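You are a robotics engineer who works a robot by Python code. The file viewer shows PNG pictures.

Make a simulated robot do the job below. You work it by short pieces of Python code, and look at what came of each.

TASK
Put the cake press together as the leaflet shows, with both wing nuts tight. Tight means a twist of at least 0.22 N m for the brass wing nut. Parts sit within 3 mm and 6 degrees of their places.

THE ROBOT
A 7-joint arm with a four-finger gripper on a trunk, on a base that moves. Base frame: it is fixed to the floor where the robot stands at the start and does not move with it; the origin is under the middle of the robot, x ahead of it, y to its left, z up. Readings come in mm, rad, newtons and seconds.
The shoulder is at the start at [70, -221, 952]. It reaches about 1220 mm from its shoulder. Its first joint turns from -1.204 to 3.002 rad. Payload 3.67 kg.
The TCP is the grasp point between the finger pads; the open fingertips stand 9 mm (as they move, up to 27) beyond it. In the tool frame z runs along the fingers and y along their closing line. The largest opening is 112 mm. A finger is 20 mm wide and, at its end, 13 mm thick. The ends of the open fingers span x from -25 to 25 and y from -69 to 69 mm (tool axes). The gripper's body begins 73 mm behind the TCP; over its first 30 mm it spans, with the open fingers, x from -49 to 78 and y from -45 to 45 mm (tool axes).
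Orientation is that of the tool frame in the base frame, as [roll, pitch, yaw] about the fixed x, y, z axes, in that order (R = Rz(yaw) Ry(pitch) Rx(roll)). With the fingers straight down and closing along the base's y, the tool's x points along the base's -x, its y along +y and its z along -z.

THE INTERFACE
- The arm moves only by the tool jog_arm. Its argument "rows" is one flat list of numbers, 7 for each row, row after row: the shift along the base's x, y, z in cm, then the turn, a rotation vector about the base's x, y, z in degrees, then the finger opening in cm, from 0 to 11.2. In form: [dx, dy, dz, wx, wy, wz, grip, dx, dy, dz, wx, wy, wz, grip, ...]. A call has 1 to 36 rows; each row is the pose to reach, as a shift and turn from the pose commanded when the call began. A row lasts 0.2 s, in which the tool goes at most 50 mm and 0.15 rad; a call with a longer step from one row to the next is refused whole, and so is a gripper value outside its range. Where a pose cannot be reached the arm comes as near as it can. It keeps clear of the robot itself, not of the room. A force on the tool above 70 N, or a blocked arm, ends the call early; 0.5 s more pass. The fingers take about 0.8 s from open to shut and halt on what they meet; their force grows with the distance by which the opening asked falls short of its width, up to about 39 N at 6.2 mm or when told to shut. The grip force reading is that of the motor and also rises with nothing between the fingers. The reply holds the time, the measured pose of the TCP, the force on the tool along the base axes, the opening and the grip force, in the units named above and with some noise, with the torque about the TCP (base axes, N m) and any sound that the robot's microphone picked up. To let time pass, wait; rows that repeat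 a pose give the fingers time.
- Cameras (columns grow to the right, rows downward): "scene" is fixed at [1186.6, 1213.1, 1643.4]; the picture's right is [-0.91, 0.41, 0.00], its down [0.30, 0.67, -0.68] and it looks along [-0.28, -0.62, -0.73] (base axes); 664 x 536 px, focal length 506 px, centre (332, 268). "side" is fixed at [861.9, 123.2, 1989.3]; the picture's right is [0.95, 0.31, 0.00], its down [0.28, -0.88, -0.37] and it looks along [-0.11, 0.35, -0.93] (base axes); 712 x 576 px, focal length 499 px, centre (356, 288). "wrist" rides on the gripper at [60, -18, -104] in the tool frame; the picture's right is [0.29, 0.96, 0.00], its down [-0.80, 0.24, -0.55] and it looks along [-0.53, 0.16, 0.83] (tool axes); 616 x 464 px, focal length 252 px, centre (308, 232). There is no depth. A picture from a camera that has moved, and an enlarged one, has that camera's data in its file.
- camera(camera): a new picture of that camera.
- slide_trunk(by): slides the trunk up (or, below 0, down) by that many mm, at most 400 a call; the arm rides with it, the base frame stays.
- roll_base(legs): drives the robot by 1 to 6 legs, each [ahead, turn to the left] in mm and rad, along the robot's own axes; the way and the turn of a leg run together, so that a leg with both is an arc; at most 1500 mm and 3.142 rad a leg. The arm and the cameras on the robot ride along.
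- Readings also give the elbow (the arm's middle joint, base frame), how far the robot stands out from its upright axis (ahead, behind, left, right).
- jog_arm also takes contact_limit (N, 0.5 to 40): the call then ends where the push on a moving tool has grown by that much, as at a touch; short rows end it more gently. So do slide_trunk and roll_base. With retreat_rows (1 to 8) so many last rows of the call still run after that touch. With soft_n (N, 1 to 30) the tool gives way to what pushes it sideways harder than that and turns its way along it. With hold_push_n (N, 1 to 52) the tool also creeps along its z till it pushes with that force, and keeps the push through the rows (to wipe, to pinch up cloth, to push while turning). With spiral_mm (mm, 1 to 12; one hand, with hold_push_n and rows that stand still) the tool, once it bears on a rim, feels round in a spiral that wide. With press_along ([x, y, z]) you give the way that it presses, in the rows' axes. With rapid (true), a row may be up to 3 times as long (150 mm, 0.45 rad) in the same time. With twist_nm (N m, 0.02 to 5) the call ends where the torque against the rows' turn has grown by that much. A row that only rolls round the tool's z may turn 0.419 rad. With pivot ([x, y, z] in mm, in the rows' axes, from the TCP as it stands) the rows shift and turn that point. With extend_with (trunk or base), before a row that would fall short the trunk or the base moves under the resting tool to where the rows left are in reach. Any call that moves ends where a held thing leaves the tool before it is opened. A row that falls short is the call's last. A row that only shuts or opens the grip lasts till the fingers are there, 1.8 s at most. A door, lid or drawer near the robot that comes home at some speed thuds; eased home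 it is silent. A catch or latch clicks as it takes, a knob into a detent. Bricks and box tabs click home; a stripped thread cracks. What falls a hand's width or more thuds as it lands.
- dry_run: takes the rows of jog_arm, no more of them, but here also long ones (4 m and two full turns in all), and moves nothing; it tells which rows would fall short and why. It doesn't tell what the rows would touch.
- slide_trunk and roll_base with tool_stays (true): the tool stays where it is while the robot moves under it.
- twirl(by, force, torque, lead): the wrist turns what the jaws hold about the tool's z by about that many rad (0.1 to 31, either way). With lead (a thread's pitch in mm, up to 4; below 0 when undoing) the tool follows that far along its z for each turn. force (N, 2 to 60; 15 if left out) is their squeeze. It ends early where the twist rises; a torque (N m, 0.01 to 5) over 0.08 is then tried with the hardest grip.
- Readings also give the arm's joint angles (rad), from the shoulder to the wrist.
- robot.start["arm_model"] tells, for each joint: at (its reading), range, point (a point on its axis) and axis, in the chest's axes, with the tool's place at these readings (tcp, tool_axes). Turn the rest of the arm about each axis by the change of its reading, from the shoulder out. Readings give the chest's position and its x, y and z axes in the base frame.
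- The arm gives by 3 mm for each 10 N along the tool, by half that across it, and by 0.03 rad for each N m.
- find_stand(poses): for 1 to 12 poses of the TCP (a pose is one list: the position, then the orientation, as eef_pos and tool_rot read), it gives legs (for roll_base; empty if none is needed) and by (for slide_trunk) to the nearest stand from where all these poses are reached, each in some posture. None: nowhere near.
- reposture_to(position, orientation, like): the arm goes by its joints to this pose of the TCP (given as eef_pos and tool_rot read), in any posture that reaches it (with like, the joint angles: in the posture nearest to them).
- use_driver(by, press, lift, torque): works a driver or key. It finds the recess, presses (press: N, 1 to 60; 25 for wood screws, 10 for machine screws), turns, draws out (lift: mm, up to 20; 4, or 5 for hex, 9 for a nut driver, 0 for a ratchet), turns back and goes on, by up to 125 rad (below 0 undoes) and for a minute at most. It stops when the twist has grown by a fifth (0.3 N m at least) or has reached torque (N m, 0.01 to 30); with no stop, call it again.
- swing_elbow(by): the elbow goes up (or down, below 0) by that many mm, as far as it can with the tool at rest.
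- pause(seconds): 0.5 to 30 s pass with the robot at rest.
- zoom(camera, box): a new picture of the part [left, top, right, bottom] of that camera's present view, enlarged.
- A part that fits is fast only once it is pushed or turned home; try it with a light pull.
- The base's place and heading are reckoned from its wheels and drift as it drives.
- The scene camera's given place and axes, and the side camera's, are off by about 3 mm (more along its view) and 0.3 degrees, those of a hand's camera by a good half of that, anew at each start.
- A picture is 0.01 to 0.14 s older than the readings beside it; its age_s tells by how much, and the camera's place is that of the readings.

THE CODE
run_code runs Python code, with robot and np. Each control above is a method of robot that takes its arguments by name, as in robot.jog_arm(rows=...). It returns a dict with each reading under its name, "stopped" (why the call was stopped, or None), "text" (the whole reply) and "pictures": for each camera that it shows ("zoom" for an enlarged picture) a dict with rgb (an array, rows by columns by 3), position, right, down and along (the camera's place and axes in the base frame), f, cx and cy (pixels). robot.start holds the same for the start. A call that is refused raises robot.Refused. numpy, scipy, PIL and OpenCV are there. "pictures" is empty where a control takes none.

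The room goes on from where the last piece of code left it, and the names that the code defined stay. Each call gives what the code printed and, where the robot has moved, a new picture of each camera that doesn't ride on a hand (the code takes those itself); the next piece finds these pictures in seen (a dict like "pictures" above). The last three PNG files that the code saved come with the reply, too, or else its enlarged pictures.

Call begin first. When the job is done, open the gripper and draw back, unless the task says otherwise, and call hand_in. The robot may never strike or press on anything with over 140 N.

Request:
begin()

```text
The code runs in /workdir/runs/start0.
time_s: 0.0
eef_pos: [204.9, 388.3, 1131.4]
tool_rot: [-3.141, 0.001, -3.141]
ft_force: [0.4, -0.2, 0.2]
torque: [0.0, 0.0, -0.02]
grip_width: 111.9
gripper_force: 0.0
joint angles: [2.197, -0.349, 2.065, 1.62, 2.178, 1.752, -0.969]
elbow: [447.1, -11.7, 1246.4]
trunk travel left (down, up): [-400.0, 440.0]
robot x, y, heading: [0.2, -1.4, -0.001]
stands out: [544.0, 280.0, 467.0, 307.0]
chest position: [-0.1, -0.0, 952.0]
chest axes: [[1.0, 0.0, -0.0001], [0.0, 1.0, -0.0001], [0.0001, 0.0001, 1.0]]
at 0 s; pictures: scene, side
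```

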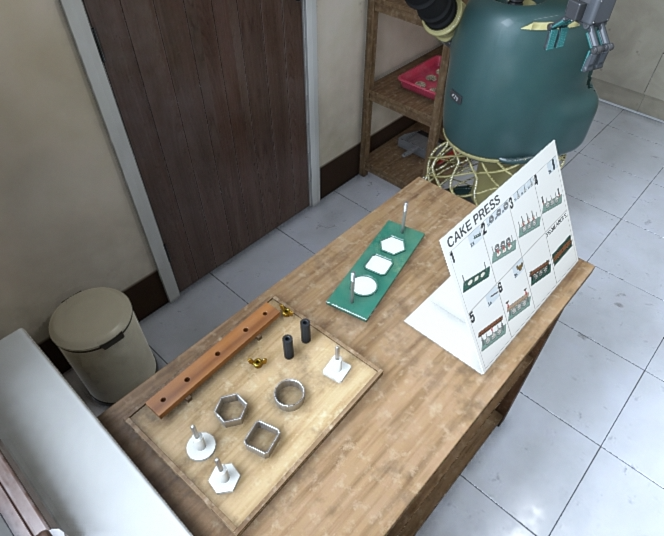

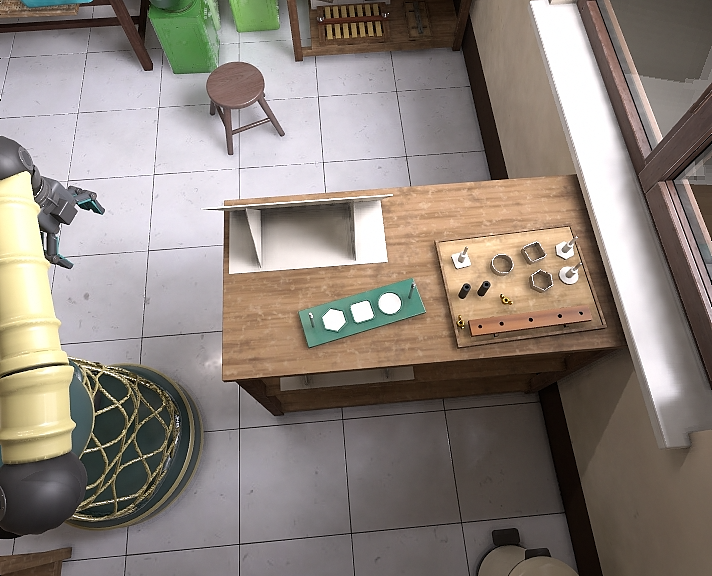

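```python
from PIL import Image
import os
print(os.getcwd())
print(robot.start.keys())
print(robot.start['arm_model'])
def sv(p,name):
    Image.fromarray(p['rgb']).save(name)
r=robot.zoom(camera='scene',box=[430,130,590,380]); sv(r['pictures']['zoom'],'a.png'); print(r['text']); print({k:v for k,v in r['pictures']['zoom'].items() if k!='rgb'}, r['pictures']['zoom']['rgb'].shape)
r=robot.zoom(camera='scene',box=[120,280,400,536]); sv(r['pictures']['zoom'],'b.png')
r=robot.zoom(camera='side',box=[280,200,620,370]); sv(r['pictures']['zoom'],'c.png')
```

```text
/workdir/runs/start0
dict_keys(['stopped', 'text', 'time_s', 'eef_pos', 'tool_rot', 'ft_force', 'torque', 'grip_width', 'gripper_force', 'joint angles', 'elbow', 'trunk travel left (down, up)', 'robot x, y, heading', 'stands out', 'chest position', 'chest axes', 'pictures', 'arm_model'])
{'at': [2.19754, -0.34819, 2.06472, 1.61932, 2.17747, 1.75249, -0.96796], 'range': [[-1.15192, 2.96706], [-0.40143, 2.56563], [-2.56563, 2.56563], [0.03491, 2.51327], [-2.86234, 2.86234], [-2.00713, 2.00713], [-3.00197, 3.00197]], 'point': [[69.9, -136.2, 0.1], [69.9, -221.5, 0.1], [188.6, -168.3, 86.1], [446.7, -13.9, 294.4], [387.9, 124.5, 342.7], [205.8, 388.9, 401.7], [205.8, 388.9, 346.7]], 'axis': [[0.0, -1.0, -0.0001], [0.5865, 0.0, -0.8099], [0.7613, 0.3412, 0.5514], [-0.3854, -0.4457, 0.808], [-0.5578, 0.8101, 0.1808], [-0.8236, -0.5671, 0.0], [0.0, 0.0001, -1.0]], 'slides': [False, False, False, False, False, False, False], 'tcp': [205.8, 388.9, 180.2], 'tool_axes': [[-1.0, -0.0001, 0.0], [-0.0001, 1.0, 0.0001], [0.0, 0.0001, -1.0]]}
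2.14 times; it has an f, cx and cy of its own
{'position': array([1186.6, 1213.1, 1643.4]), 'right': array([-0.9119,  0.4104,  0.    ]), 'down': array([ 0.2995,  0.6656, -0.6836]), 'along': array([-0.2805, -0.6234, -0.7299]), 'f': 1084.4, 'cx': -47.8, 'cy': 295.9, 'age_s': 0.086} (536, 664, 3)
at 0 s; pictures: a.png, b.png, c.png
```

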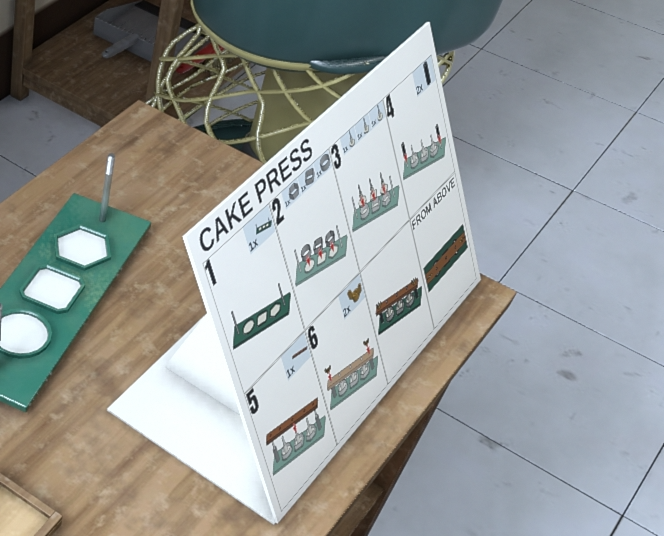

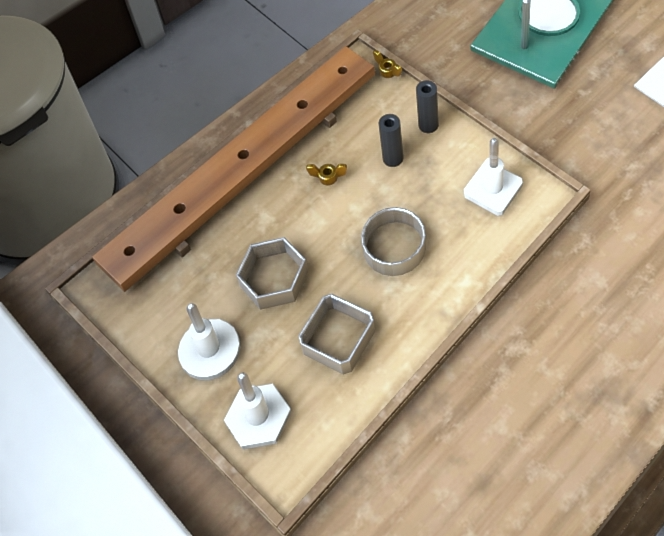

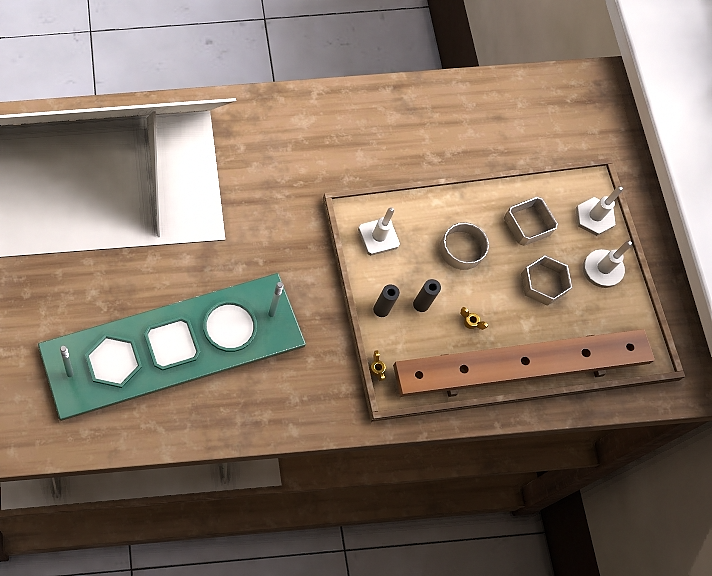

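```python
import cv2
def zoomp(cam,box):
    return robot.zoom(camera=cam,box=box)['pictures']['zoom']
# stitch 6x zooms
def stitch(cam,box,s=6):
    W,H=(664,536) if cam=='scene' else (712,576) if cam=='side' else (616,464)
    f0,cx0,cy0={'scene':(506,332,268),'side':(499,356,288),'wrist':(252,308,232)}[cam]
    l,t,r,b=box
    out=np.zeros((int((b-t)*s),int((r-l)*s),3),np.uint8)
    w=W/s;h=H/s
    y=t
    while y<b:
        x=l
        while x<r:
            x1=min(x,W-w);y1=min(y,H-h)
            p=zoomp(cam,[x1,y1,x1+w,y1+h])
            k=p['f']/f0
            # out px u -> orig = l+u/s -> zoom px = (orig-cx0)*k+cx
            M=np.array([[k/s,0,(l-cx0)*k+p['cx']],[0,k/s,(t-cy0)*k+p['cy']]])
            im=cv2.warpAffine(p['rgb'],M,out.shape[1::-1],flags=cv2.INTER_LINEAR|cv2.WARP_INVERSE_MAP)
            m=cv2.warpAffine(np.full(p['rgb'].shape[:2],255,np.uint8),M,out.shape[1::-1],flags=cv2.INTER_LINEAR|cv2.WARP_INVERSE_MAP)==255
            out[m]=im[m]
            x+=w-2
        y+=h-2
    q=dict(p);q.update(rgb=out,f=f0*s,cx=(cx0-l)*s,cy=(cy0-t)*s)
    return q
L=stitch('scene',[435,135,585,380])
sv(L,'leaf.png')
k=6/2.143
def z2(u,v): return [((u+47.8)/2.143+332-435)*6,((v-295.9)/2.143+268-135)*6]
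src=np.float32([z2(186,234),z2(429,22),z2(480,280),z2(277,522)])
dst=np.float32([[0,0],[1600,0],[1600,1150],[0,1150]])
im=cv2.warpPerspective(L['rgb'],cv2.getPerspectiveTransform(src,dst),(1600,1150),flags=cv2.INTER_CUBIC)
Image.fromarray(im).save('leafr.png')
```

```text
at 0 s; pictures: leaf.png, leafr.png
```

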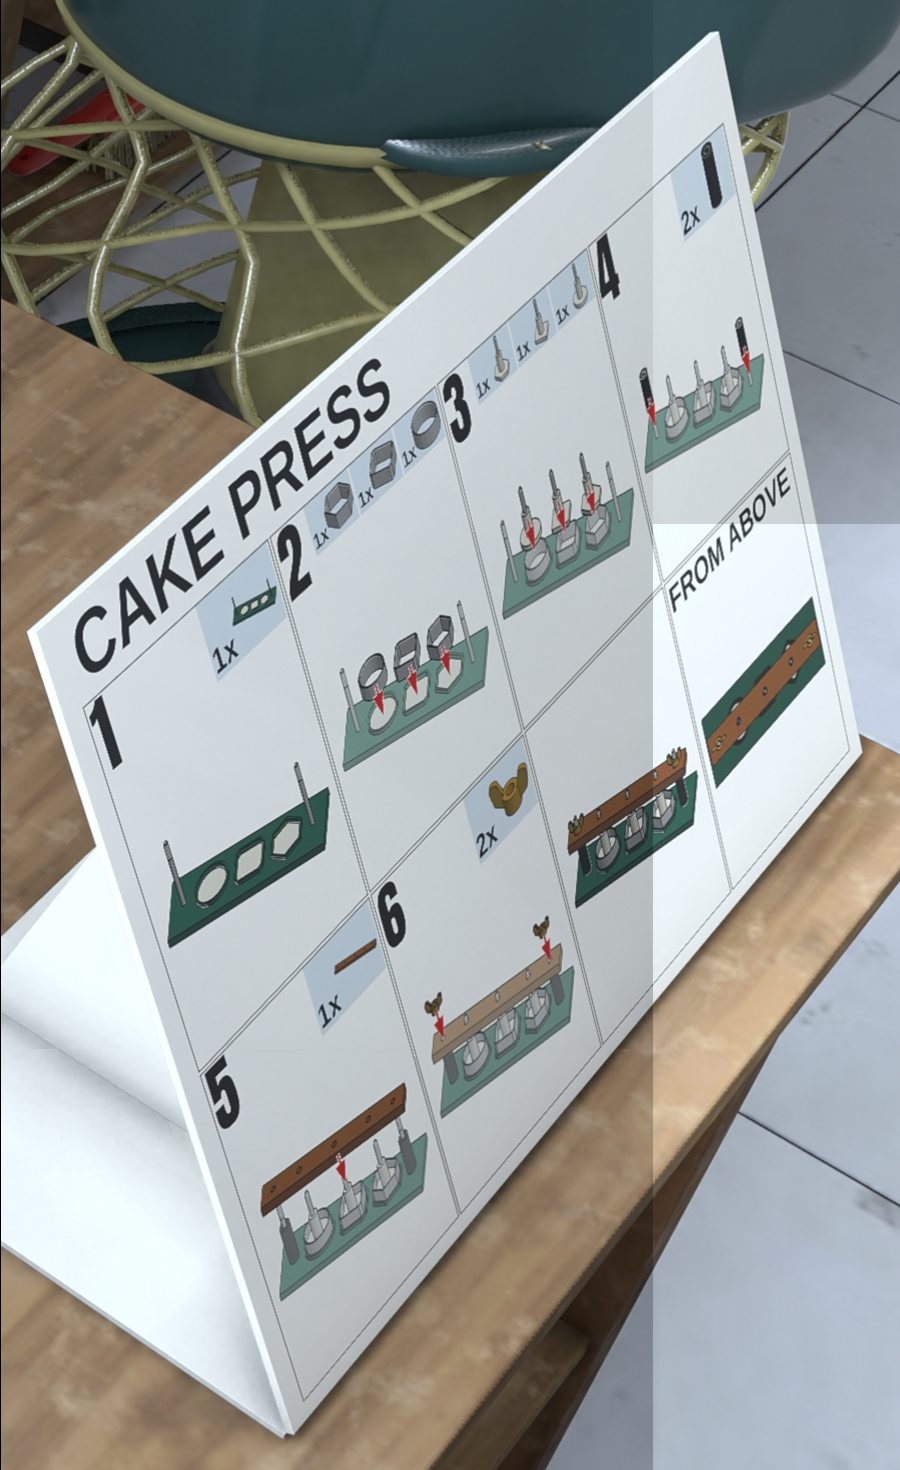

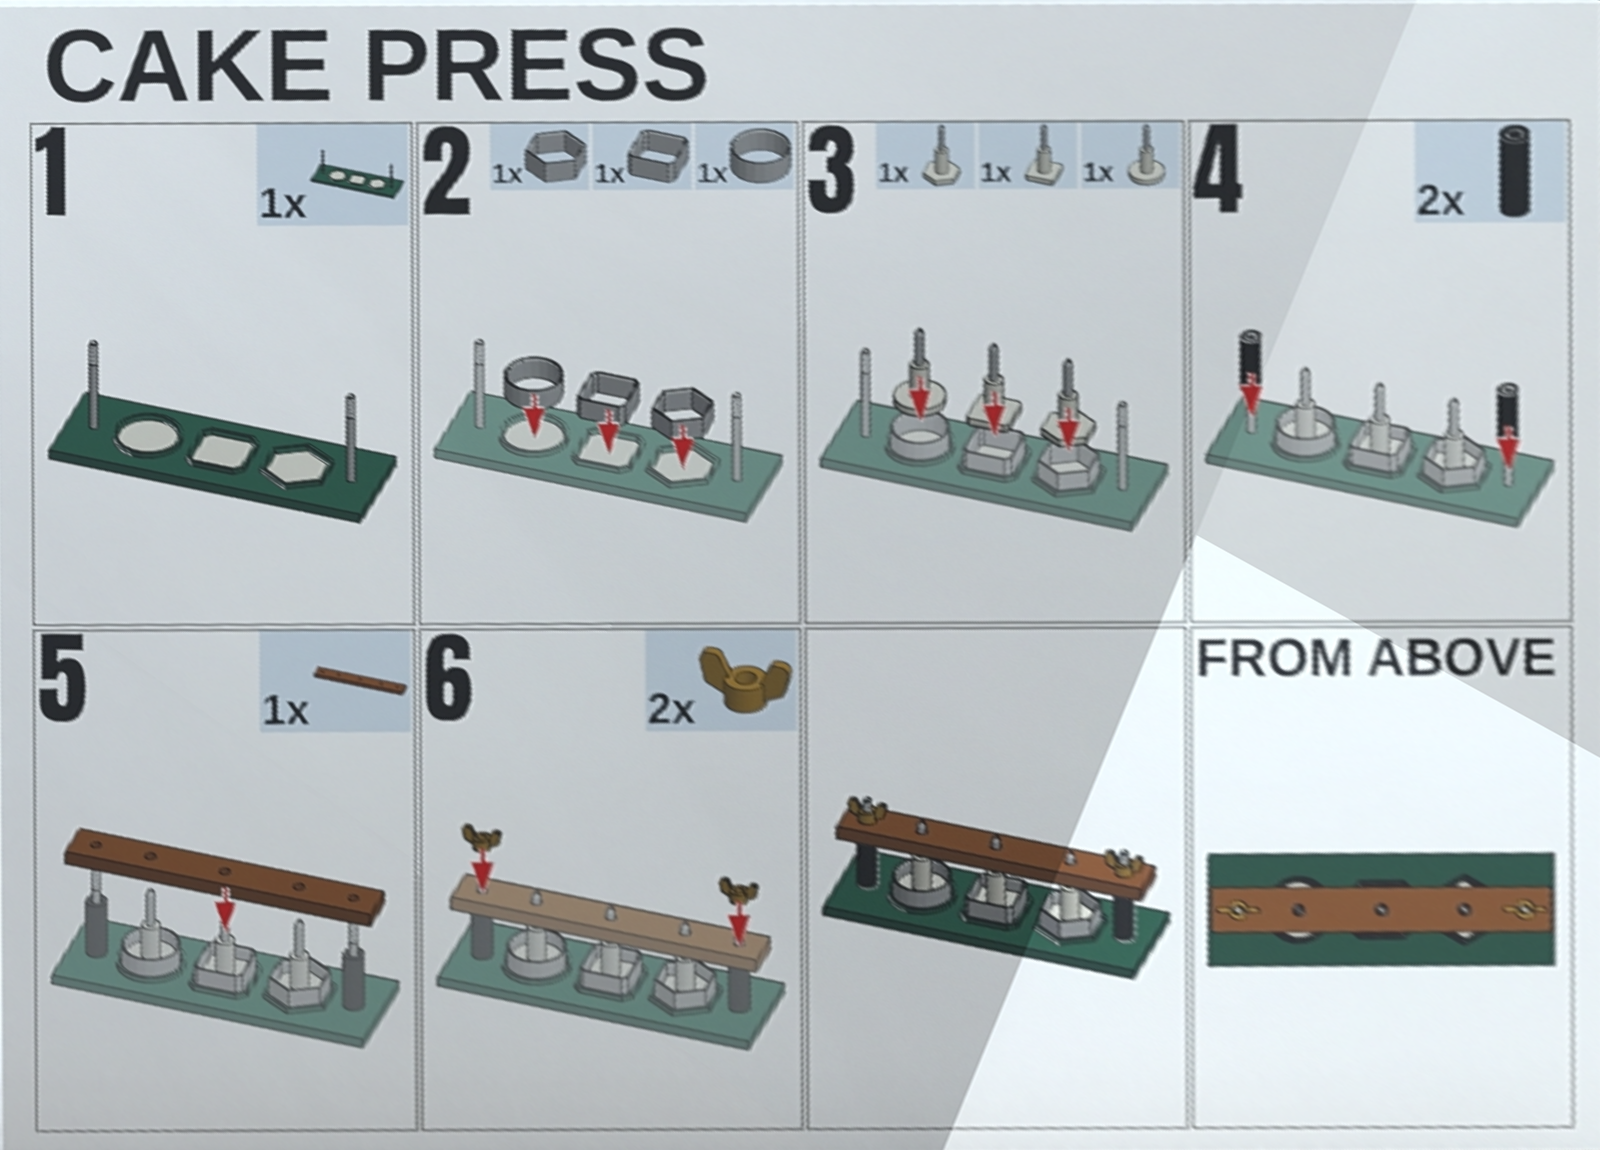

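```python
A1=zoomp('scene',[315,195,440,325]); sv(A1,'a.png')
A2=zoomp('side',[295,255,435,365]); sv(A2,'b.png')
A3=zoomp('side',[430,215,615,355]); sv(A3,'c.png')
def ray(p,u,v):
    d=np.array(p['along'])+np.array(p['right'])*(u-p['cx'])/p['f']+np.array(p['down'])*(v-p['cy'])/p['f']
    return np.array(p['position'],float),d/np.linalg.norm(d)
def onz(p,u,v,z):
    o,d=ray(p,u,v); return o+d*(z-o[2])/d[2]
def tri(*obs):
    A=np.zeros((3,3));b=np.zeros(3);rs=[]
    for p,u,v in obs:
        o,d=ray(p,u,v);M=np.eye(3)-np.outer(d,d);A+=M;b+=M@o;rs.append((o,M))
    x=np.linalg.solve(A,b)
    return x,[round(float(np.linalg.norm(M@(x-o))),2) for o,M in rs]
def proj(p,X):
    X=np.atleast_2d(X)-np.array(p['position'])
    z=X@np.array(p['along'])
    return np.stack([p['cx']+p['f']*(X@np.array(p['right']))/z,p['cy']+p['f']*(X@np.array(p['down']))/z],-1)
np.set_printoptions(precision=3,suppress=True,linewidth=150)
S0=robot.start['pictures']['scene'];D0=robot.start['pictures']['side']
print(tri((S0,422,178),(D0,223,380)))
print(tri((S0,594,265),(D0,223,200)))
print(tri((S0,555,141),(D0,205,209)))
print(tri((S0,440,240),(D0,392,195)))
print(tri((S0,382,371),(D0,435,241)))
print(tri((S0,273,296),(D0,458,349)))
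print(tri((S0,238,534),(D0,572,226)))
print(tri((S0,126,419),(D0,607,329)))
```

```text
(array([477.921, 258.102, 774.853]), [0.32, 0.32])
(array([282.764, 720.936, 781.389]), [5.82, 5.82])
(array([ 376.165,  560.589, 1045.724]), [0.55, 0.55])
(array([ 757.053,  717.606, 1044.191]), [3.38, 3.38])
(array([878.96 , 774.982, 790.379]), [3.75, 3.75])
(array([1007.52 ,  505.049,  785.436]), [3.15, 3.15])
(array([1222.081,  938.078,  785.437]), [1.16, 1.16])
(array([1350.652,  670.405,  786.125]), [1.45, 1.45])
at 0 s; pictures: a.png, b.png, c.png
```

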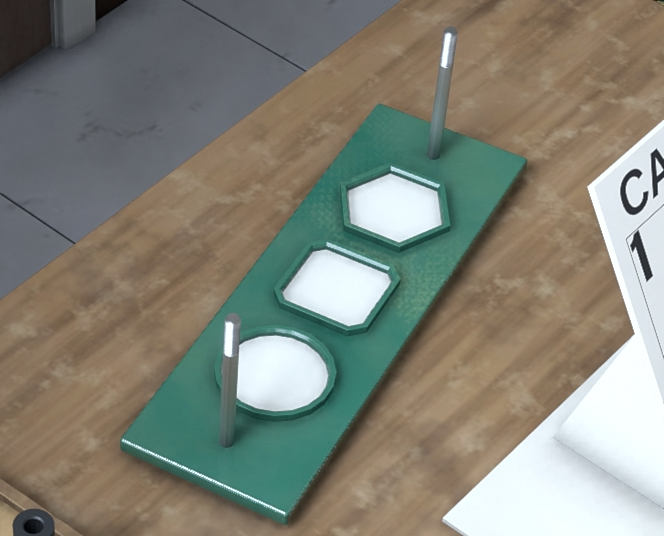

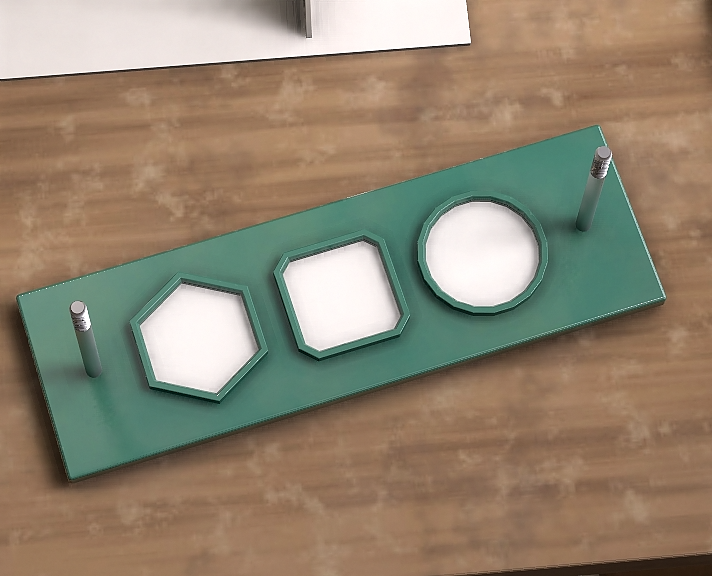

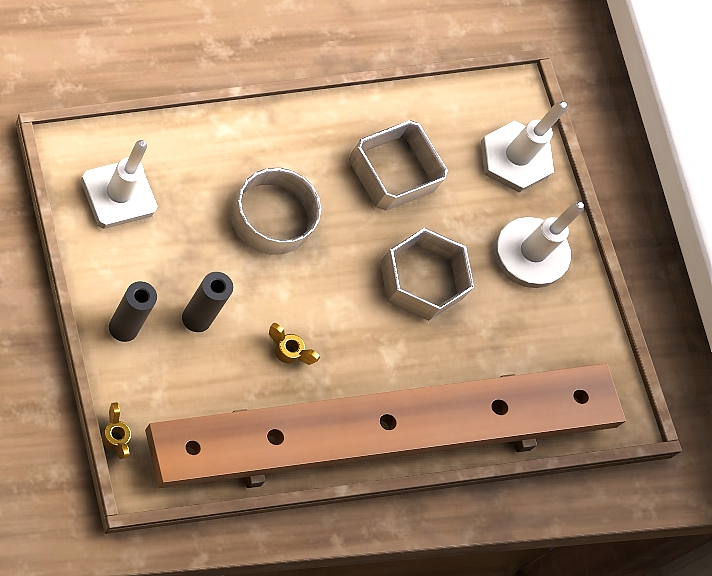

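```python
A4=zoomp('scene',[120,280,400,536])
P={}
for n,a,b in [('postH',(450,31),(78,307)),('postR',(232,318),(603,153)),('postHb',(433,156),(94,374)),('postRb',(226,443),(583,227)),('c1',(380,104),(69,479)),('c2',(527,159),(17,296)),('c3',(286,515),(600,125)),('c4',(122,440),(665,298)),('hexseat',(395,208),(199,338)),('sqseat',(337,288),(341,296)),('rdseat',(276,375),(482,256))]:
    P[n],e=tri((A1,*a),(A2,*b));print(n,P[n],e)
for n,a,b in [('sqstamp',(494,141),(141,144)),('hexstamp',(242,375),(563,105)),('rdstamp',(192,306),(580,205)),('sp1',(427,87),(142,295)),('sp2',(390,121),(219,285)),('nut1',(388,64),(118,433)),('nut2',(327,171),(292,346)),('h1',(342,71),(193,447)),('h2',(302,104),(275,437)),('h3',(243,154),(388,422)),('h4',(179,208),(500,407)),('h5',(129,251),(581,397)),('rdring',(393,235),(280,205)),('sqring',(337,328),(403,158)),('hexring',(271,266),(433,268))]:
    P[n],e=tri((A4,*a),(A3,*b));print(n,P[n],e)
# top view map
def topview(p,z,box,s):
    x0,y0,x1,y1=box
    xs=np.arange(x0,x1,1/s);ys=np.arange(y1,y0,-1/s)
    X,Y=np.meshgrid(xs,ys)
    uv=proj(p,np.stack([X.ravel(),Y.ravel(),np.full(X.size,z)],-1)).astype(np.float32)
    return cv2.remap(p['rgb'],uv[:,0].reshape(X.shape)-0.5,uv[:,1].reshape(X.shape)-0.5,cv2.INTER_CUBIC)
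def grid(im,box,s,step):
    x0,y0,x1,y1=box; im=im.copy()
    for x in np.arange(np.ceil(x0/step)*step,x1,step):
        u=int((x-x0)*s);cv2.line(im,(u,0),(u,im.shape[0]),(255,255,0),1);cv2.putText(im,'%d'%x,(u+2,12),0,0.4,(255,0,0),1)
    for y in np.arange(np.ceil(y0/step)*step,y1,step):
        v=int((y1-y)*s);cv2.line(im,(0,v),(im.shape[1],v),(255,255,0),1);cv2.putText(im,'%d'%y,(2,v-2),0,0.4,(255,0,0),1)
    return im
box=(-800,-1000,2200,2400)
Image.fromarray(np.hstack([grid(topview(D0,0,box,0.3),box,0.3,200),grid(topview(S0,0,box,0.3),box,0.3,200)])).save('a.png')
box=(-200,-400,1800,1400)
Image.fromarray(grid(topview(D0,775,box,0.5),box,0.5,200)).save('b.png')
sv(robot.camera(camera='wrist')['pictures']['wrist'],'c.png')
```

```text
postH [649.009 448.741 888.257] [3.98, 3.98]
postR [857.58  596.405 887.441] [3.85, 3.85]
postHb [648.625 447.573 790.647] [3.47, 3.47]
postRb [857.856 596.309 790.14 ] [3.73, 3.73]
c1 [655.138 393.603 790.946] [3.6, 3.6]
c2 [598.843 473.699 791.561] [3.76, 3.76]
c3 [851.076 652.389 791.336] [3.6, 3.6]
c4 [907.074 572.255 790.415] [3.81, 3.81]
hexseat [692.597 480.092 793.682] [3.69, 3.69]
sqseat [752.996 522.718 792.978] [3.88, 3.88]
rdseat [813.348 565.412 791.368] [3.33, 3.33]
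sqstamp [958.073 738.287 869.544] [3.83, 3.83]
hexstamp [1214.371  850.476  870.873] [3.62, 3.62]
rdstamp [1235.305  781.898  870.769] [3.43, 3.43]
sp1 [984.472 644.929 848.8  ] [3.42, 3.42]
sp2 [1029.878  666.903  848.823] [3.31, 3.31]
nut1 [997.026 567.74  800.835] [3.9, 3.9]
nut2 [1093.07   662.235  799.742] [4.19, 4.19]
h1 [1044.009  568.063  814.49 ] [4.55, 4.55]
h2 [1092.42   590.672  814.891] [4.42, 4.42]
h3 [1159.52   622.971  814.932] [4.38, 4.38]
h4 [1226.52   655.203  815.112] [4.47, 4.47]
h5 [1275.625  678.626  814.075] [4.44, 4.44]
rdring [1062.703  755.082  810.278] [3.77, 3.77]
sqring [1135.294  815.719  810.147] [3.52, 3.52]
hexring [1168.735  740.54   811.33 ] [3.69, 3.69]
at 0 s; pictures: a.png, b.png, c.png
```

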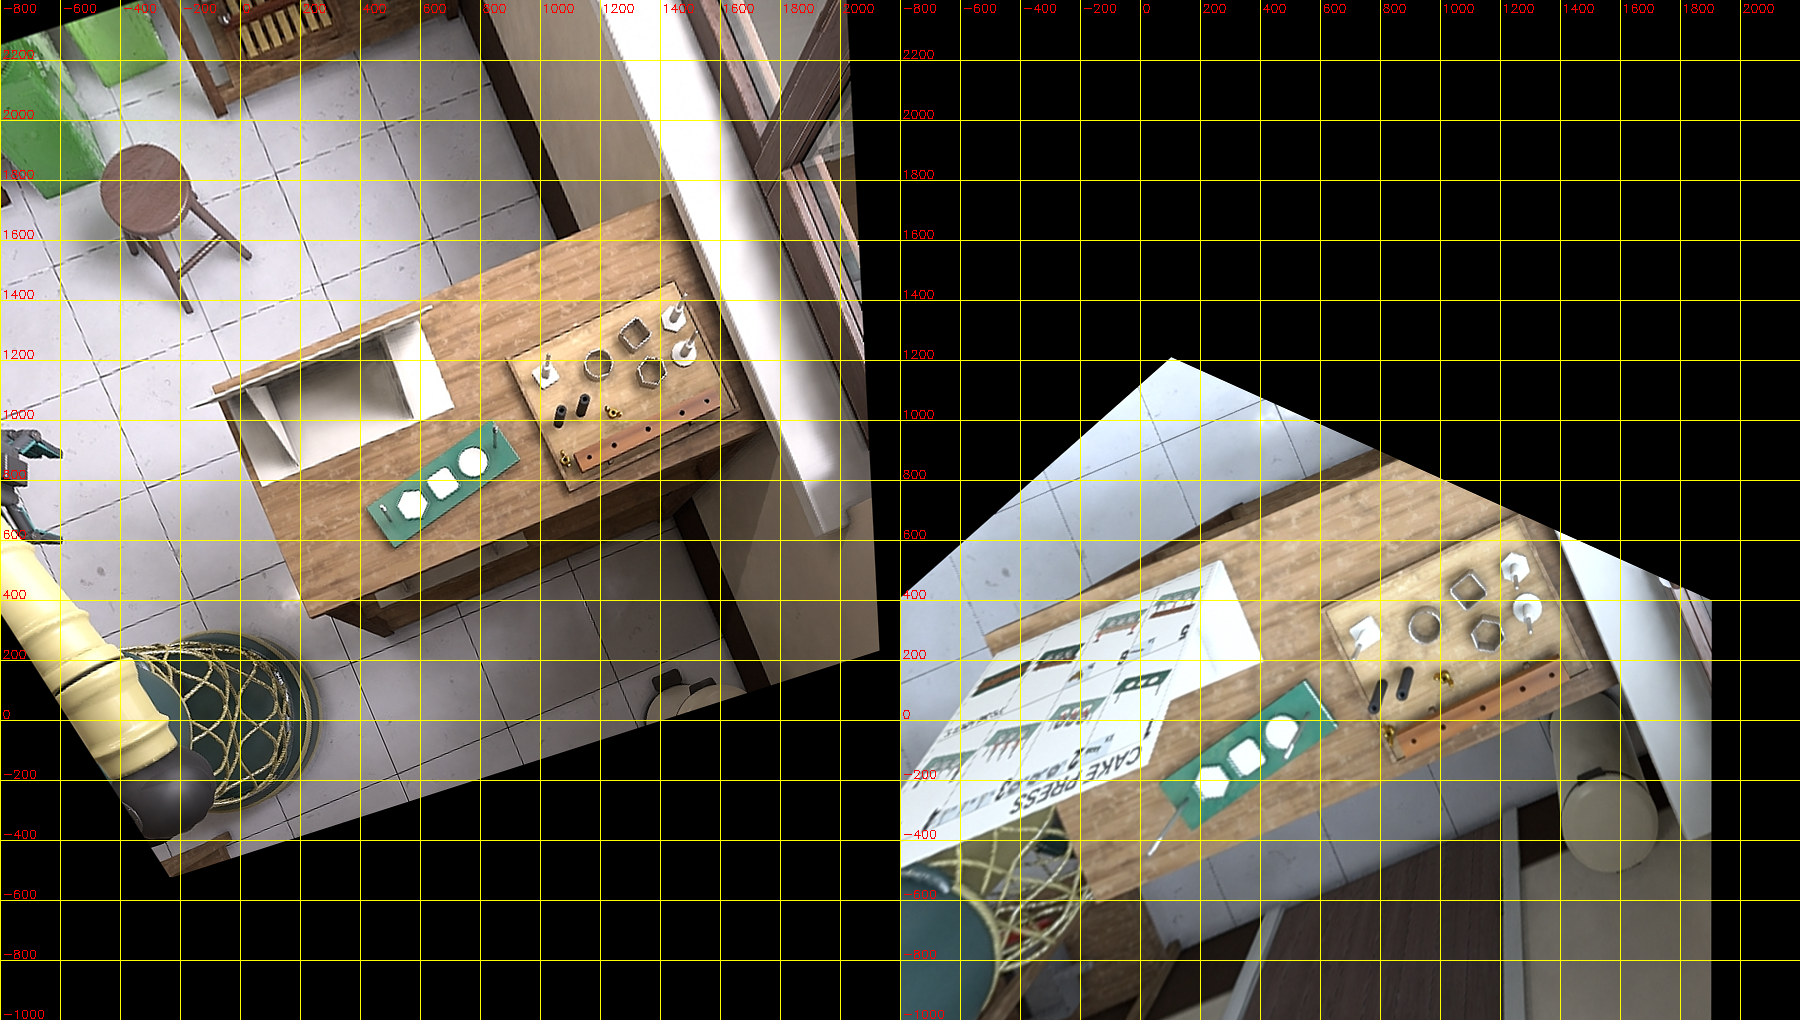

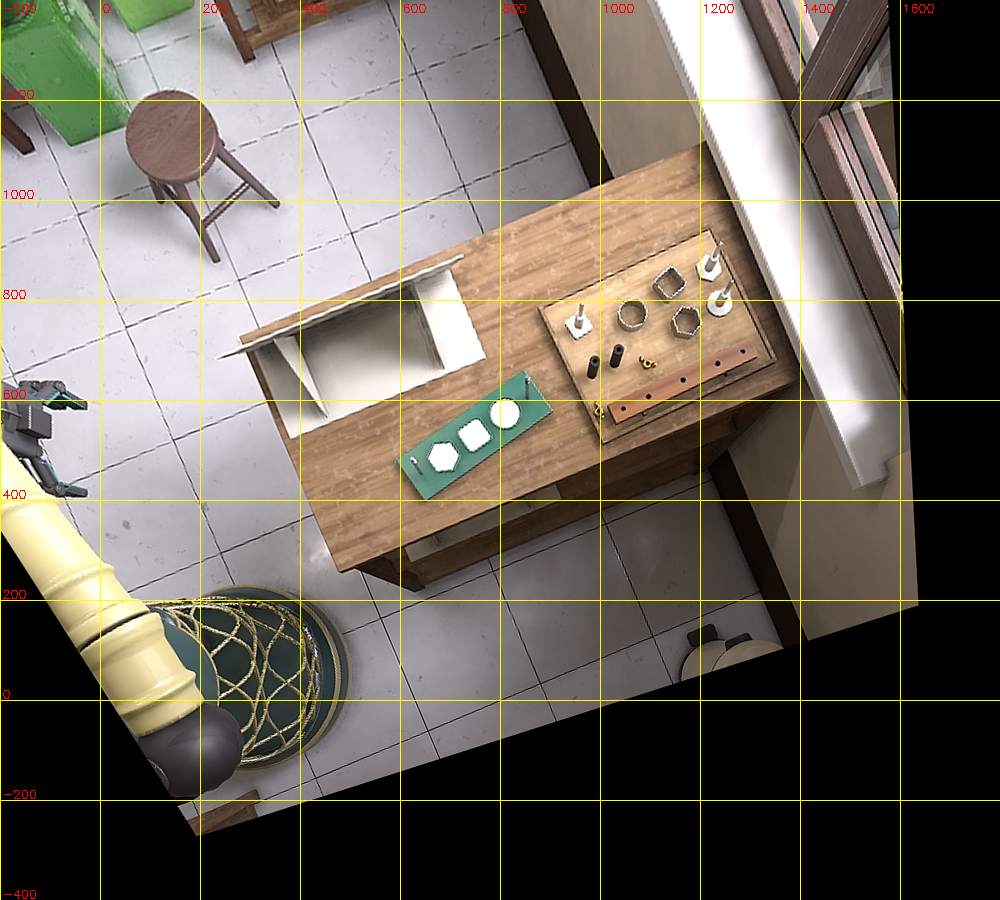

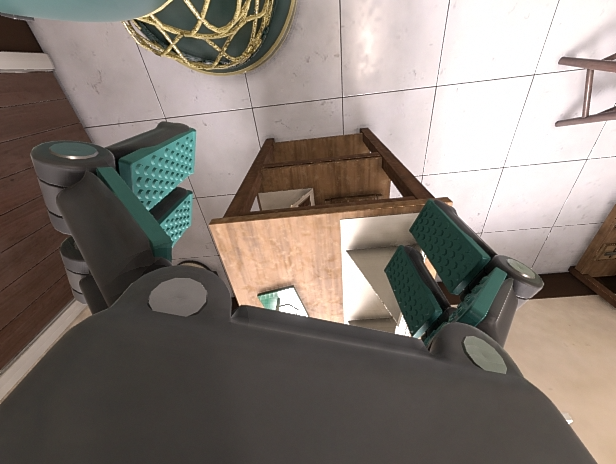

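```python
T=np.array([np.cos(np.radians(22.7)),np.sin(np.radians(22.7)),0]);N=np.array([T[1],-T[0],0])
def tn(p): return np.array([p@T,p@N,p[2]])
for n,uv in [('shelf back leg',(365,181)),('door l',(172,300)),('door r',(312,225)),('bin',(110,400)),('bin2',(155,365))]:
    print(n,tn(onz(S0,*uv,0)))
for z in (780,800,850,900):
    print(z,tn(onz(S0,190,533,z)),tn(onz(S0,0,345,z)),tn(onz(D0,665,445,z)),tn(onz(D0,531,0,z)))
print(tn(onz(D0,492,535,0)),tn(onz(D0,275,416,0)),tn(onz(D0,540,395,0)),tn(onz(D0,570,570,0)))
for k in P: print(k,tn(P[k]))
poses=[[*P[k][:2],830,np.pi,0,np.radians(112.7+180)-2*np.pi] for k in ['postH','postR','hexstamp','rdstamp','nut1','h3']]
print(robot.find_stand(poses=poses)['text'])
sv(zoomp('scene',[340,0,620,230]),'a.png')
sv(zoomp('scene',[0,270,280,536]),'b.png')
```

```text
shelf back leg [-143.076  693.995    0.   ]
door l [1032.285  755.308    0.   ]
door r [296.441 655.212   0.   ]
bin [1453.398  528.243    0.   ]
bin2 [1261.003  535.375    0.   ]
780 [1540.373 -335.237  780.   ] [1593.944  239.989  780.   ] [1564.218  186.95   780.   ] [ 1567.222 -1265.14    780.   ]
800 [1540.893 -342.788  800.   ] [1593.223  219.113  800.   ] [1552.285  187.479  800.   ] [ 1555.239 -1240.595   800.   ]
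850 [1542.193 -361.666  850.   ] [1591.421  166.924  850.   ] [1522.452  188.802  850.   ] [ 1525.282 -1179.233   850.   ]
900 [1543.494 -380.543  900.   ] [1589.619  114.734  900.   ] [1492.619  190.126  900.   ] [ 1495.325 -1117.872   900.   ]
[1314.804  414.408    0.   ] [550.899 -69.34    0.   ] [1596.894  -60.772    0.   ] [1566.215  546.564    0.   ]
postH [ 771.907 -163.524  888.257]
postR [1021.306 -219.261  887.441]
postHb [ 771.103 -162.595  790.647]
postRb [1021.524 -219.066  790.14 ]
c1 [ 756.284 -110.292  790.946]
c2 [ 735.259 -205.908  791.561]
c3 [1036.911 -273.419  791.336]
c4 [1057.647 -177.881  790.415]
hexseat [ 824.217 -175.626  793.682]
sqseat [ 896.388 -191.641  792.978]
rdseat [ 968.54  -207.738  791.368]
sqstamp [1168.768 -311.372  869.544]
hexstamp [1448.507 -315.964  870.873]
rdstamp [1441.355 -244.619  870.769]
sp1 [1157.095 -215.058  848.8  ]
sp2 [1207.464 -217.807  848.823]
nut1 [1138.889 -139.003  800.835]
nut2 [1263.959 -189.114  799.742]
h1 [1182.357 -121.171  814.49 ]
h2 [1235.743 -123.346  814.891]
h3 [1310.109 -127.248  814.932]
h4 [1384.358 -131.128  815.112]
h5 [1438.698 -133.787  814.075]
rdring [1271.775 -286.488  810.278]
sqring [1362.143 -314.416  810.147]
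hexring [1363.982 -232.155  811.33 ]
legs: [[0.0, 1.25], [1185.9, 0.0], [0.0, -1.25]]
by: 0.0
at 0 s; pictures: scene, side, a.png, b.png
```

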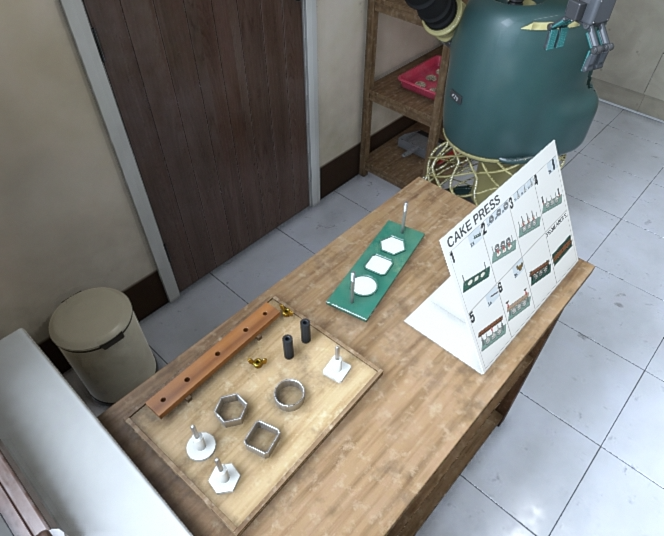

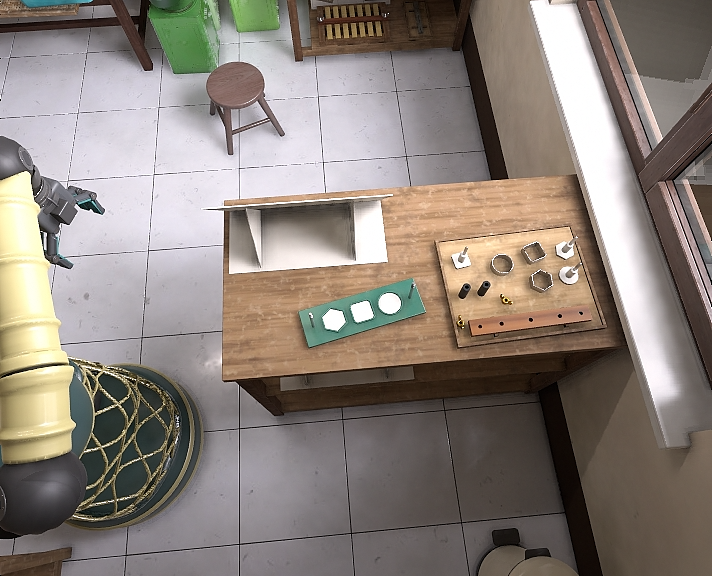

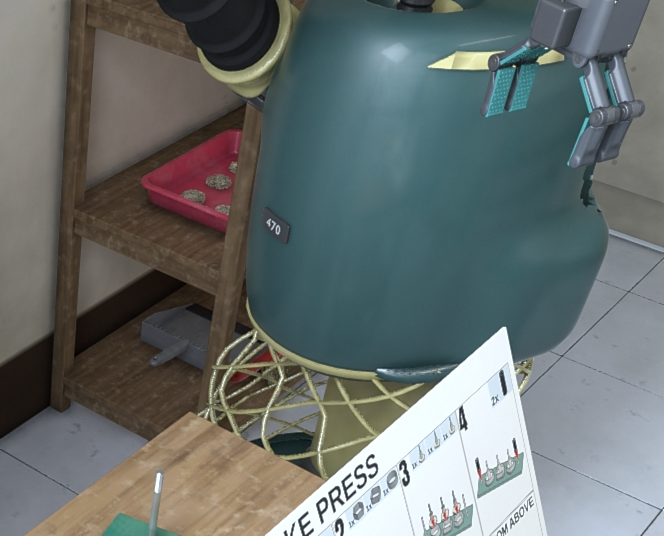

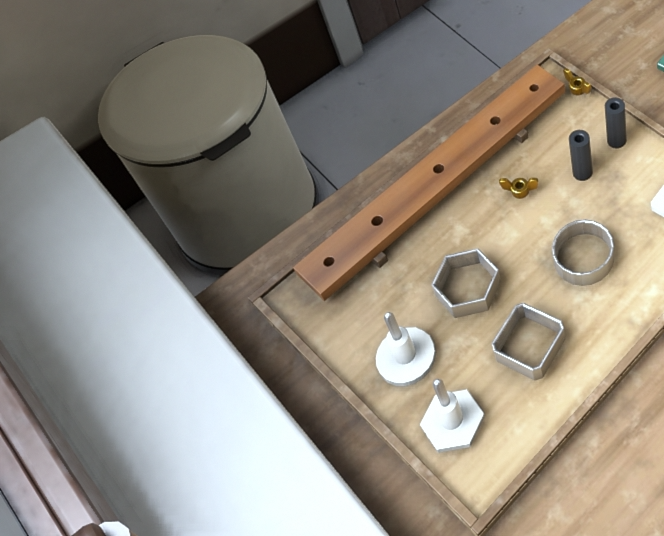

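```python
r=robot.slide_trunk(by=120);print(r['text'])
r=robot.roll_base(legs=[[80,0],[0,-0.267],[323,0],[282,0.663]]);print(r['text'])
```

```text
time_s: 2.0
eef_pos: [206.1, 389.2, 1251.4]
tool_rot: [-3.141, 0.001, -3.141]
ft_force: [0.5, 0.3, -0.3]
torque: [-0.02, 0.01, 0.01]
grip_width: 111.9
gripper_force: 0.2
joint angles: [2.196, -0.349, 2.065, 1.62, 2.176, 1.752, -0.969]
elbow: [446.0, -11.1, 1366.0]
trunk travel left (down, up): [-520.0, 320.0]
robot x, y, heading: [0.2, -1.4, -0.001]
stands out: [544.0, 280.0, 468.0, 307.0]
chest position: [-0.3, 0.5, 1072.0]
chest axes: [[1.0, 0.0, -0.0003], [0.0, 1.0, 0.0], [0.0003, 0.0, 1.0]]
time_s: 7.5
eef_pos: [714.8, 367.0, 1250.9]
tool_rot: [3.14, 0.0, -2.771]
ft_force: [-0.4, -0.1, 0.6]
torque: [0.04, -0.03, -0.01]
grip_width: 111.9
gripper_force: 0.0
joint angles: [2.197, -0.347, 2.065, 1.62, 2.178, 1.752, -0.967]
elbow: [1085.7, 79.6, 1364.1]
trunk travel left (down, up): [-520.0, 320.0]
robot x, y, heading: [665.3, -69.2, 0.368]
stands out: [543.0, 280.0, 467.0, 308.0]
chest position: [663.5, -69.1, 1071.4]
chest axes: [[0.9325, 0.3611, 0.0007], [-0.3611, 0.9325, 0.0003], [-0.0006, -0.0005, 1.0]]
at 8 s; pictures: scene, side
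```

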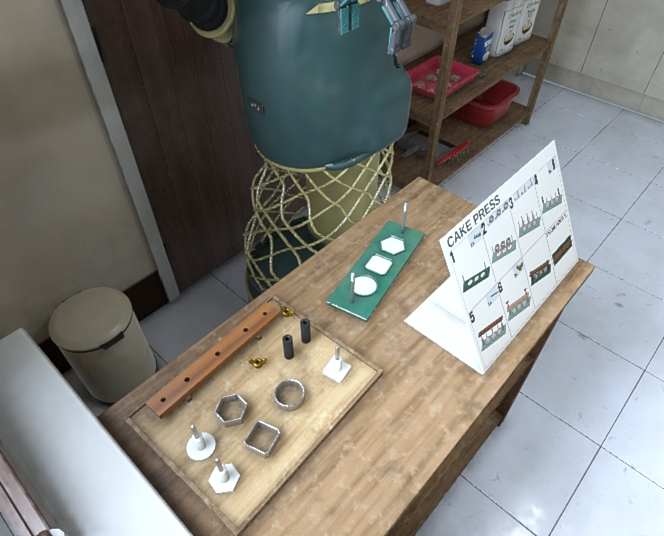

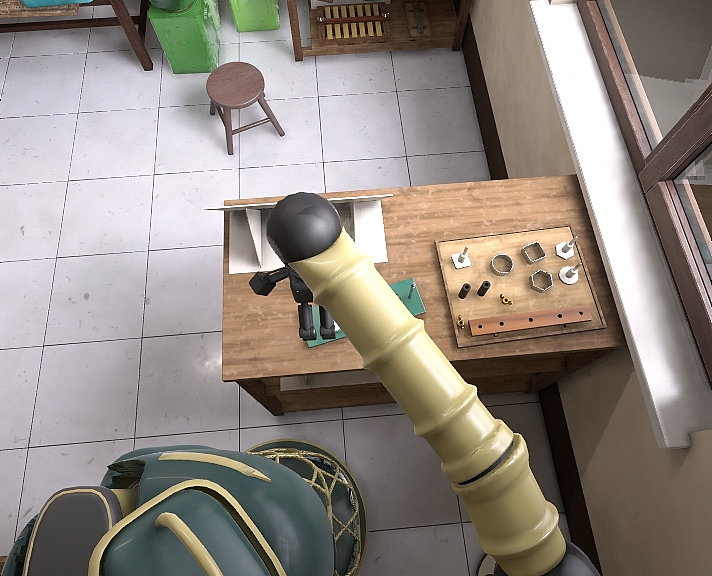

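```python
r=robot.roll_base(legs=[[220,0],[0,1.2]]);print(r['text'])
sv(robot.camera(camera='wrist')['pictures']['wrist'],'c.png')
```

```text
time_s: 12.2
eef_pos: [476.9, 216.1, 1251.4]
tool_rot: [3.14, 0.0, -1.57]
ft_force: [0.6, 0.5, -0.7]
torque: [0.01, 0.02, -0.03]
grip_width: 111.9
gripper_force: 0.0
joint angles: [2.197, -0.347, 2.065, 1.621, 2.178, 1.752, -0.967]
elbow: [880.1, 456.8, 1369.0]
trunk travel left (down, up): [-520.0, 320.0]
robot x, y, heading: [866.8, 8.0, 1.572]
stands out: [544.0, 280.0, 467.0, 307.0]
chest position: [862.6, 8.4, 1071.8]
chest axes: [[0.0008, 1.0, -0.0003], [-1.0, 0.0008, 0.0001], [0.0001, 0.0003, 1.0]]
at 12 s; pictures: scene, side, c.png
```

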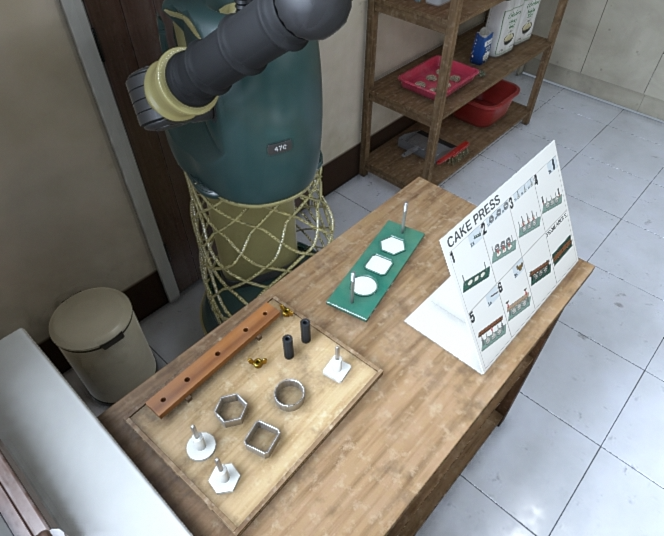

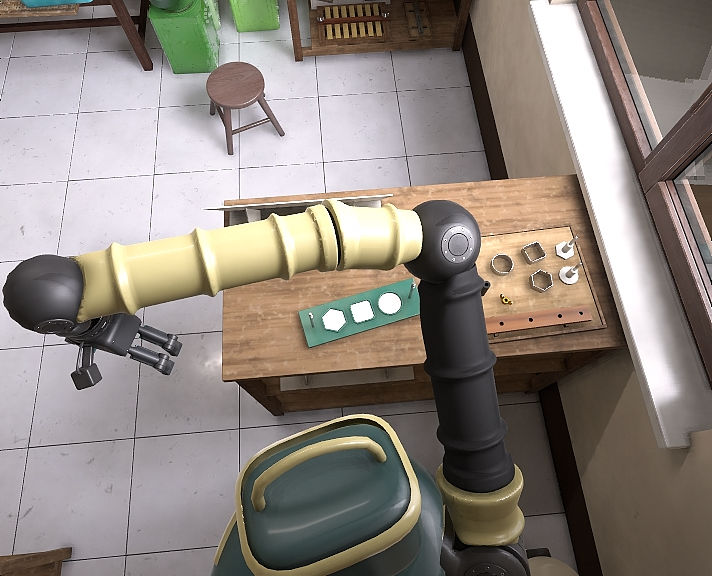

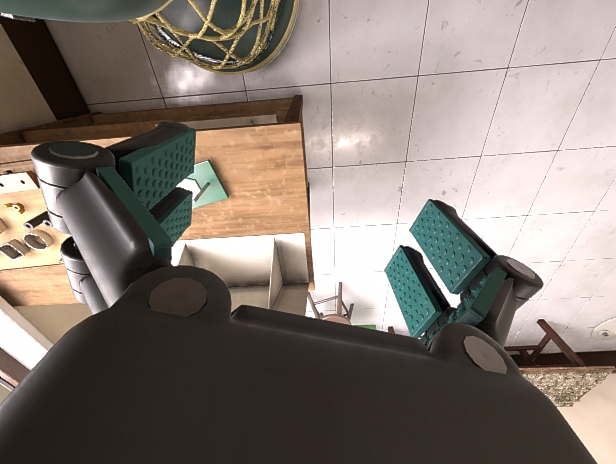

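```python
from scipy.spatial.transform import Rotation as Rot
import time, pickle
G={'last':r,'grip':11.2}
def Rof(r): return Rot.from_euler('xyz',r['tool_rot']).as_matrix()
def Rdown(psi): return Rot.from_euler('xyz',[np.pi,0,np.radians(psi)]).as_matrix()
def psi_of(R): return np.degrees(np.arctan2(R[1,0],R[0,0]))
def show(r,tag=''):
    R=Rof(r)
    print(tag,'t',r['time_s'],'p',np.round(r['eef_pos'],1),'psi %.2f'%psi_of(R),'z',np.round(R[:2,2],4),'F',r['ft_force'],'M',r['torque'],'w',r['grip_width'],'gf',r['gripper_force'],'q',np.round(r['joint angles'],2),'STOP:'+str(r['stopped']) if r['stopped'] else '')
def jog(rows,**kw):
    rows=np.array(rows,float).reshape(-1,7)
    r=robot.jog_arm(rows=[float(x) for x in rows.ravel()],**kw);G['last']=r;G['grip']=rows[-1,6]
    if 'sound' in r['text'] or 'short' in r['text']: print('!!',[l for l in r['text'].split('\n') if 'sound' in l or 'short' in l])
    return r
def mkrows(d,w,grip,step=30,astep=7,ease=True):
    n=int(max(1,np.ceil(np.linalg.norm(d)/step),np.ceil(np.linalg.norm(w)/astep)))
    if ease and n>=3:
        v=np.ones(n+2);v[0]=v[-1]=0.5;s=np.cumsum(v)/v.sum()
    else: s=np.arange(1,n+1)/n
    return [[*(np.array(d)*k/10),*(np.array(w)*k),grip] for k in s]
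def rel(d,w=(0,0,0),grip=None,step=30,astep=7,hold=0,**kw):
    g=G['grip'] if grip is None else grip/10
    rows=mkrows(d,w,g,step,astep)
    if len(rows)+hold>36:
        r=rel(np.array(d)/2,np.array(w)/2,grip,step,astep,0,**kw)
        if r['stopped']: return r
        return rel(np.array(d)/2,np.array(w)/2,grip,step,astep,hold,**kw)
    return jog(rows+[rows[-1]]*hold,**kw)
def meas(n=3):
    rs=[]
    for i in range(n):
        rs.append(jog([[0,0,0,0,0,0,G['grip']]]))
    p=np.mean([r['eef_pos'] for r in rs],0)
    R=Rot.from_euler('xyz',[r['tool_rot'] for r in rs]).mean().as_matrix()
    return p,R
def go(p,R,grip=None,step=30,astep=7,**kw):
    if np.isscalar(R): R=Rdown(R)
    r=G['last']
    d=np.array(p,float)-r['eef_pos'];w=Rot.from_matrix(R@Rof(r).T).as_rotvec(degrees=True)
    return rel(d,w,grip,step,astep,**kw)
def dry(p,R):
    if np.isscalar(R): R=Rdown(R)
    r=G['last']
    d=np.array(p,float)-r['eef_pos'];w=Rot.from_matrix(R@Rof(r).T).as_rotvec(degrees=True)
    return robot.dry_run(rows=[*map(float,d/10),*map(float,w),float(G['grip'])])['text']
def wr():
    return robot.camera(camera='wrist')['pictures']['wrist']
print(dry([800,480,1200],-55))
r=go([800,480,1200],-55);print(r['text'])
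c=robot.camera(camera='wrist');print(c['text'],c.keys());print({k:v for k,v in c['pictures']['wrist'].items() if k!='rgb'})
sv(c['pictures']['wrist'],'c.png')
```

```text
every row is in reach
time_s: 16.0
eef_pos: [800.7, 479.3, 1199.7]
tool_rot: [-3.139, 0.004, -0.963]
ft_force: [-0.2, 0.1, 0.2]
torque: [0.0, -0.02, -0.01]
grip_width: 111.9
gripper_force: 0.1
joint angles: [2.063, 0.426, 1.815, 2.0, 2.173, 1.759, -2.063]
elbow: [1268.7, 505.3, 1309.2]
joints allow a turn about the tool's z of: [5.76, -1.047]
trunk travel left (down, up): [-520.0, 320.0]
robot x, y, heading: [866.8, 8.0, 1.57]
stands out: [581.0, 280.0, 300.0, 484.0]
chest position: [862.8, 8.1, 1071.3]
chest axes: [[0.0019, 1.0, 0.0], [-1.0, 0.0019, 0.0002], [0.0002, 0.0, 1.0]]
taken dict_keys(['stopped', 'text', 'taken', 'pictures'])
{'position': array([ 850.1,  441.1, 1302.2]), 'right': array([-0.619, -0.785, -0.004]), 'down': array([-0.653,  0.513,  0.557]), 'along': array([-0.435,  0.347, -0.831]), 'f': 252.3, 'cx': 308.0, 'cy': 232.0, 'age_s': 0.019}
at 16 s; pictures: scene, side, c.png
```

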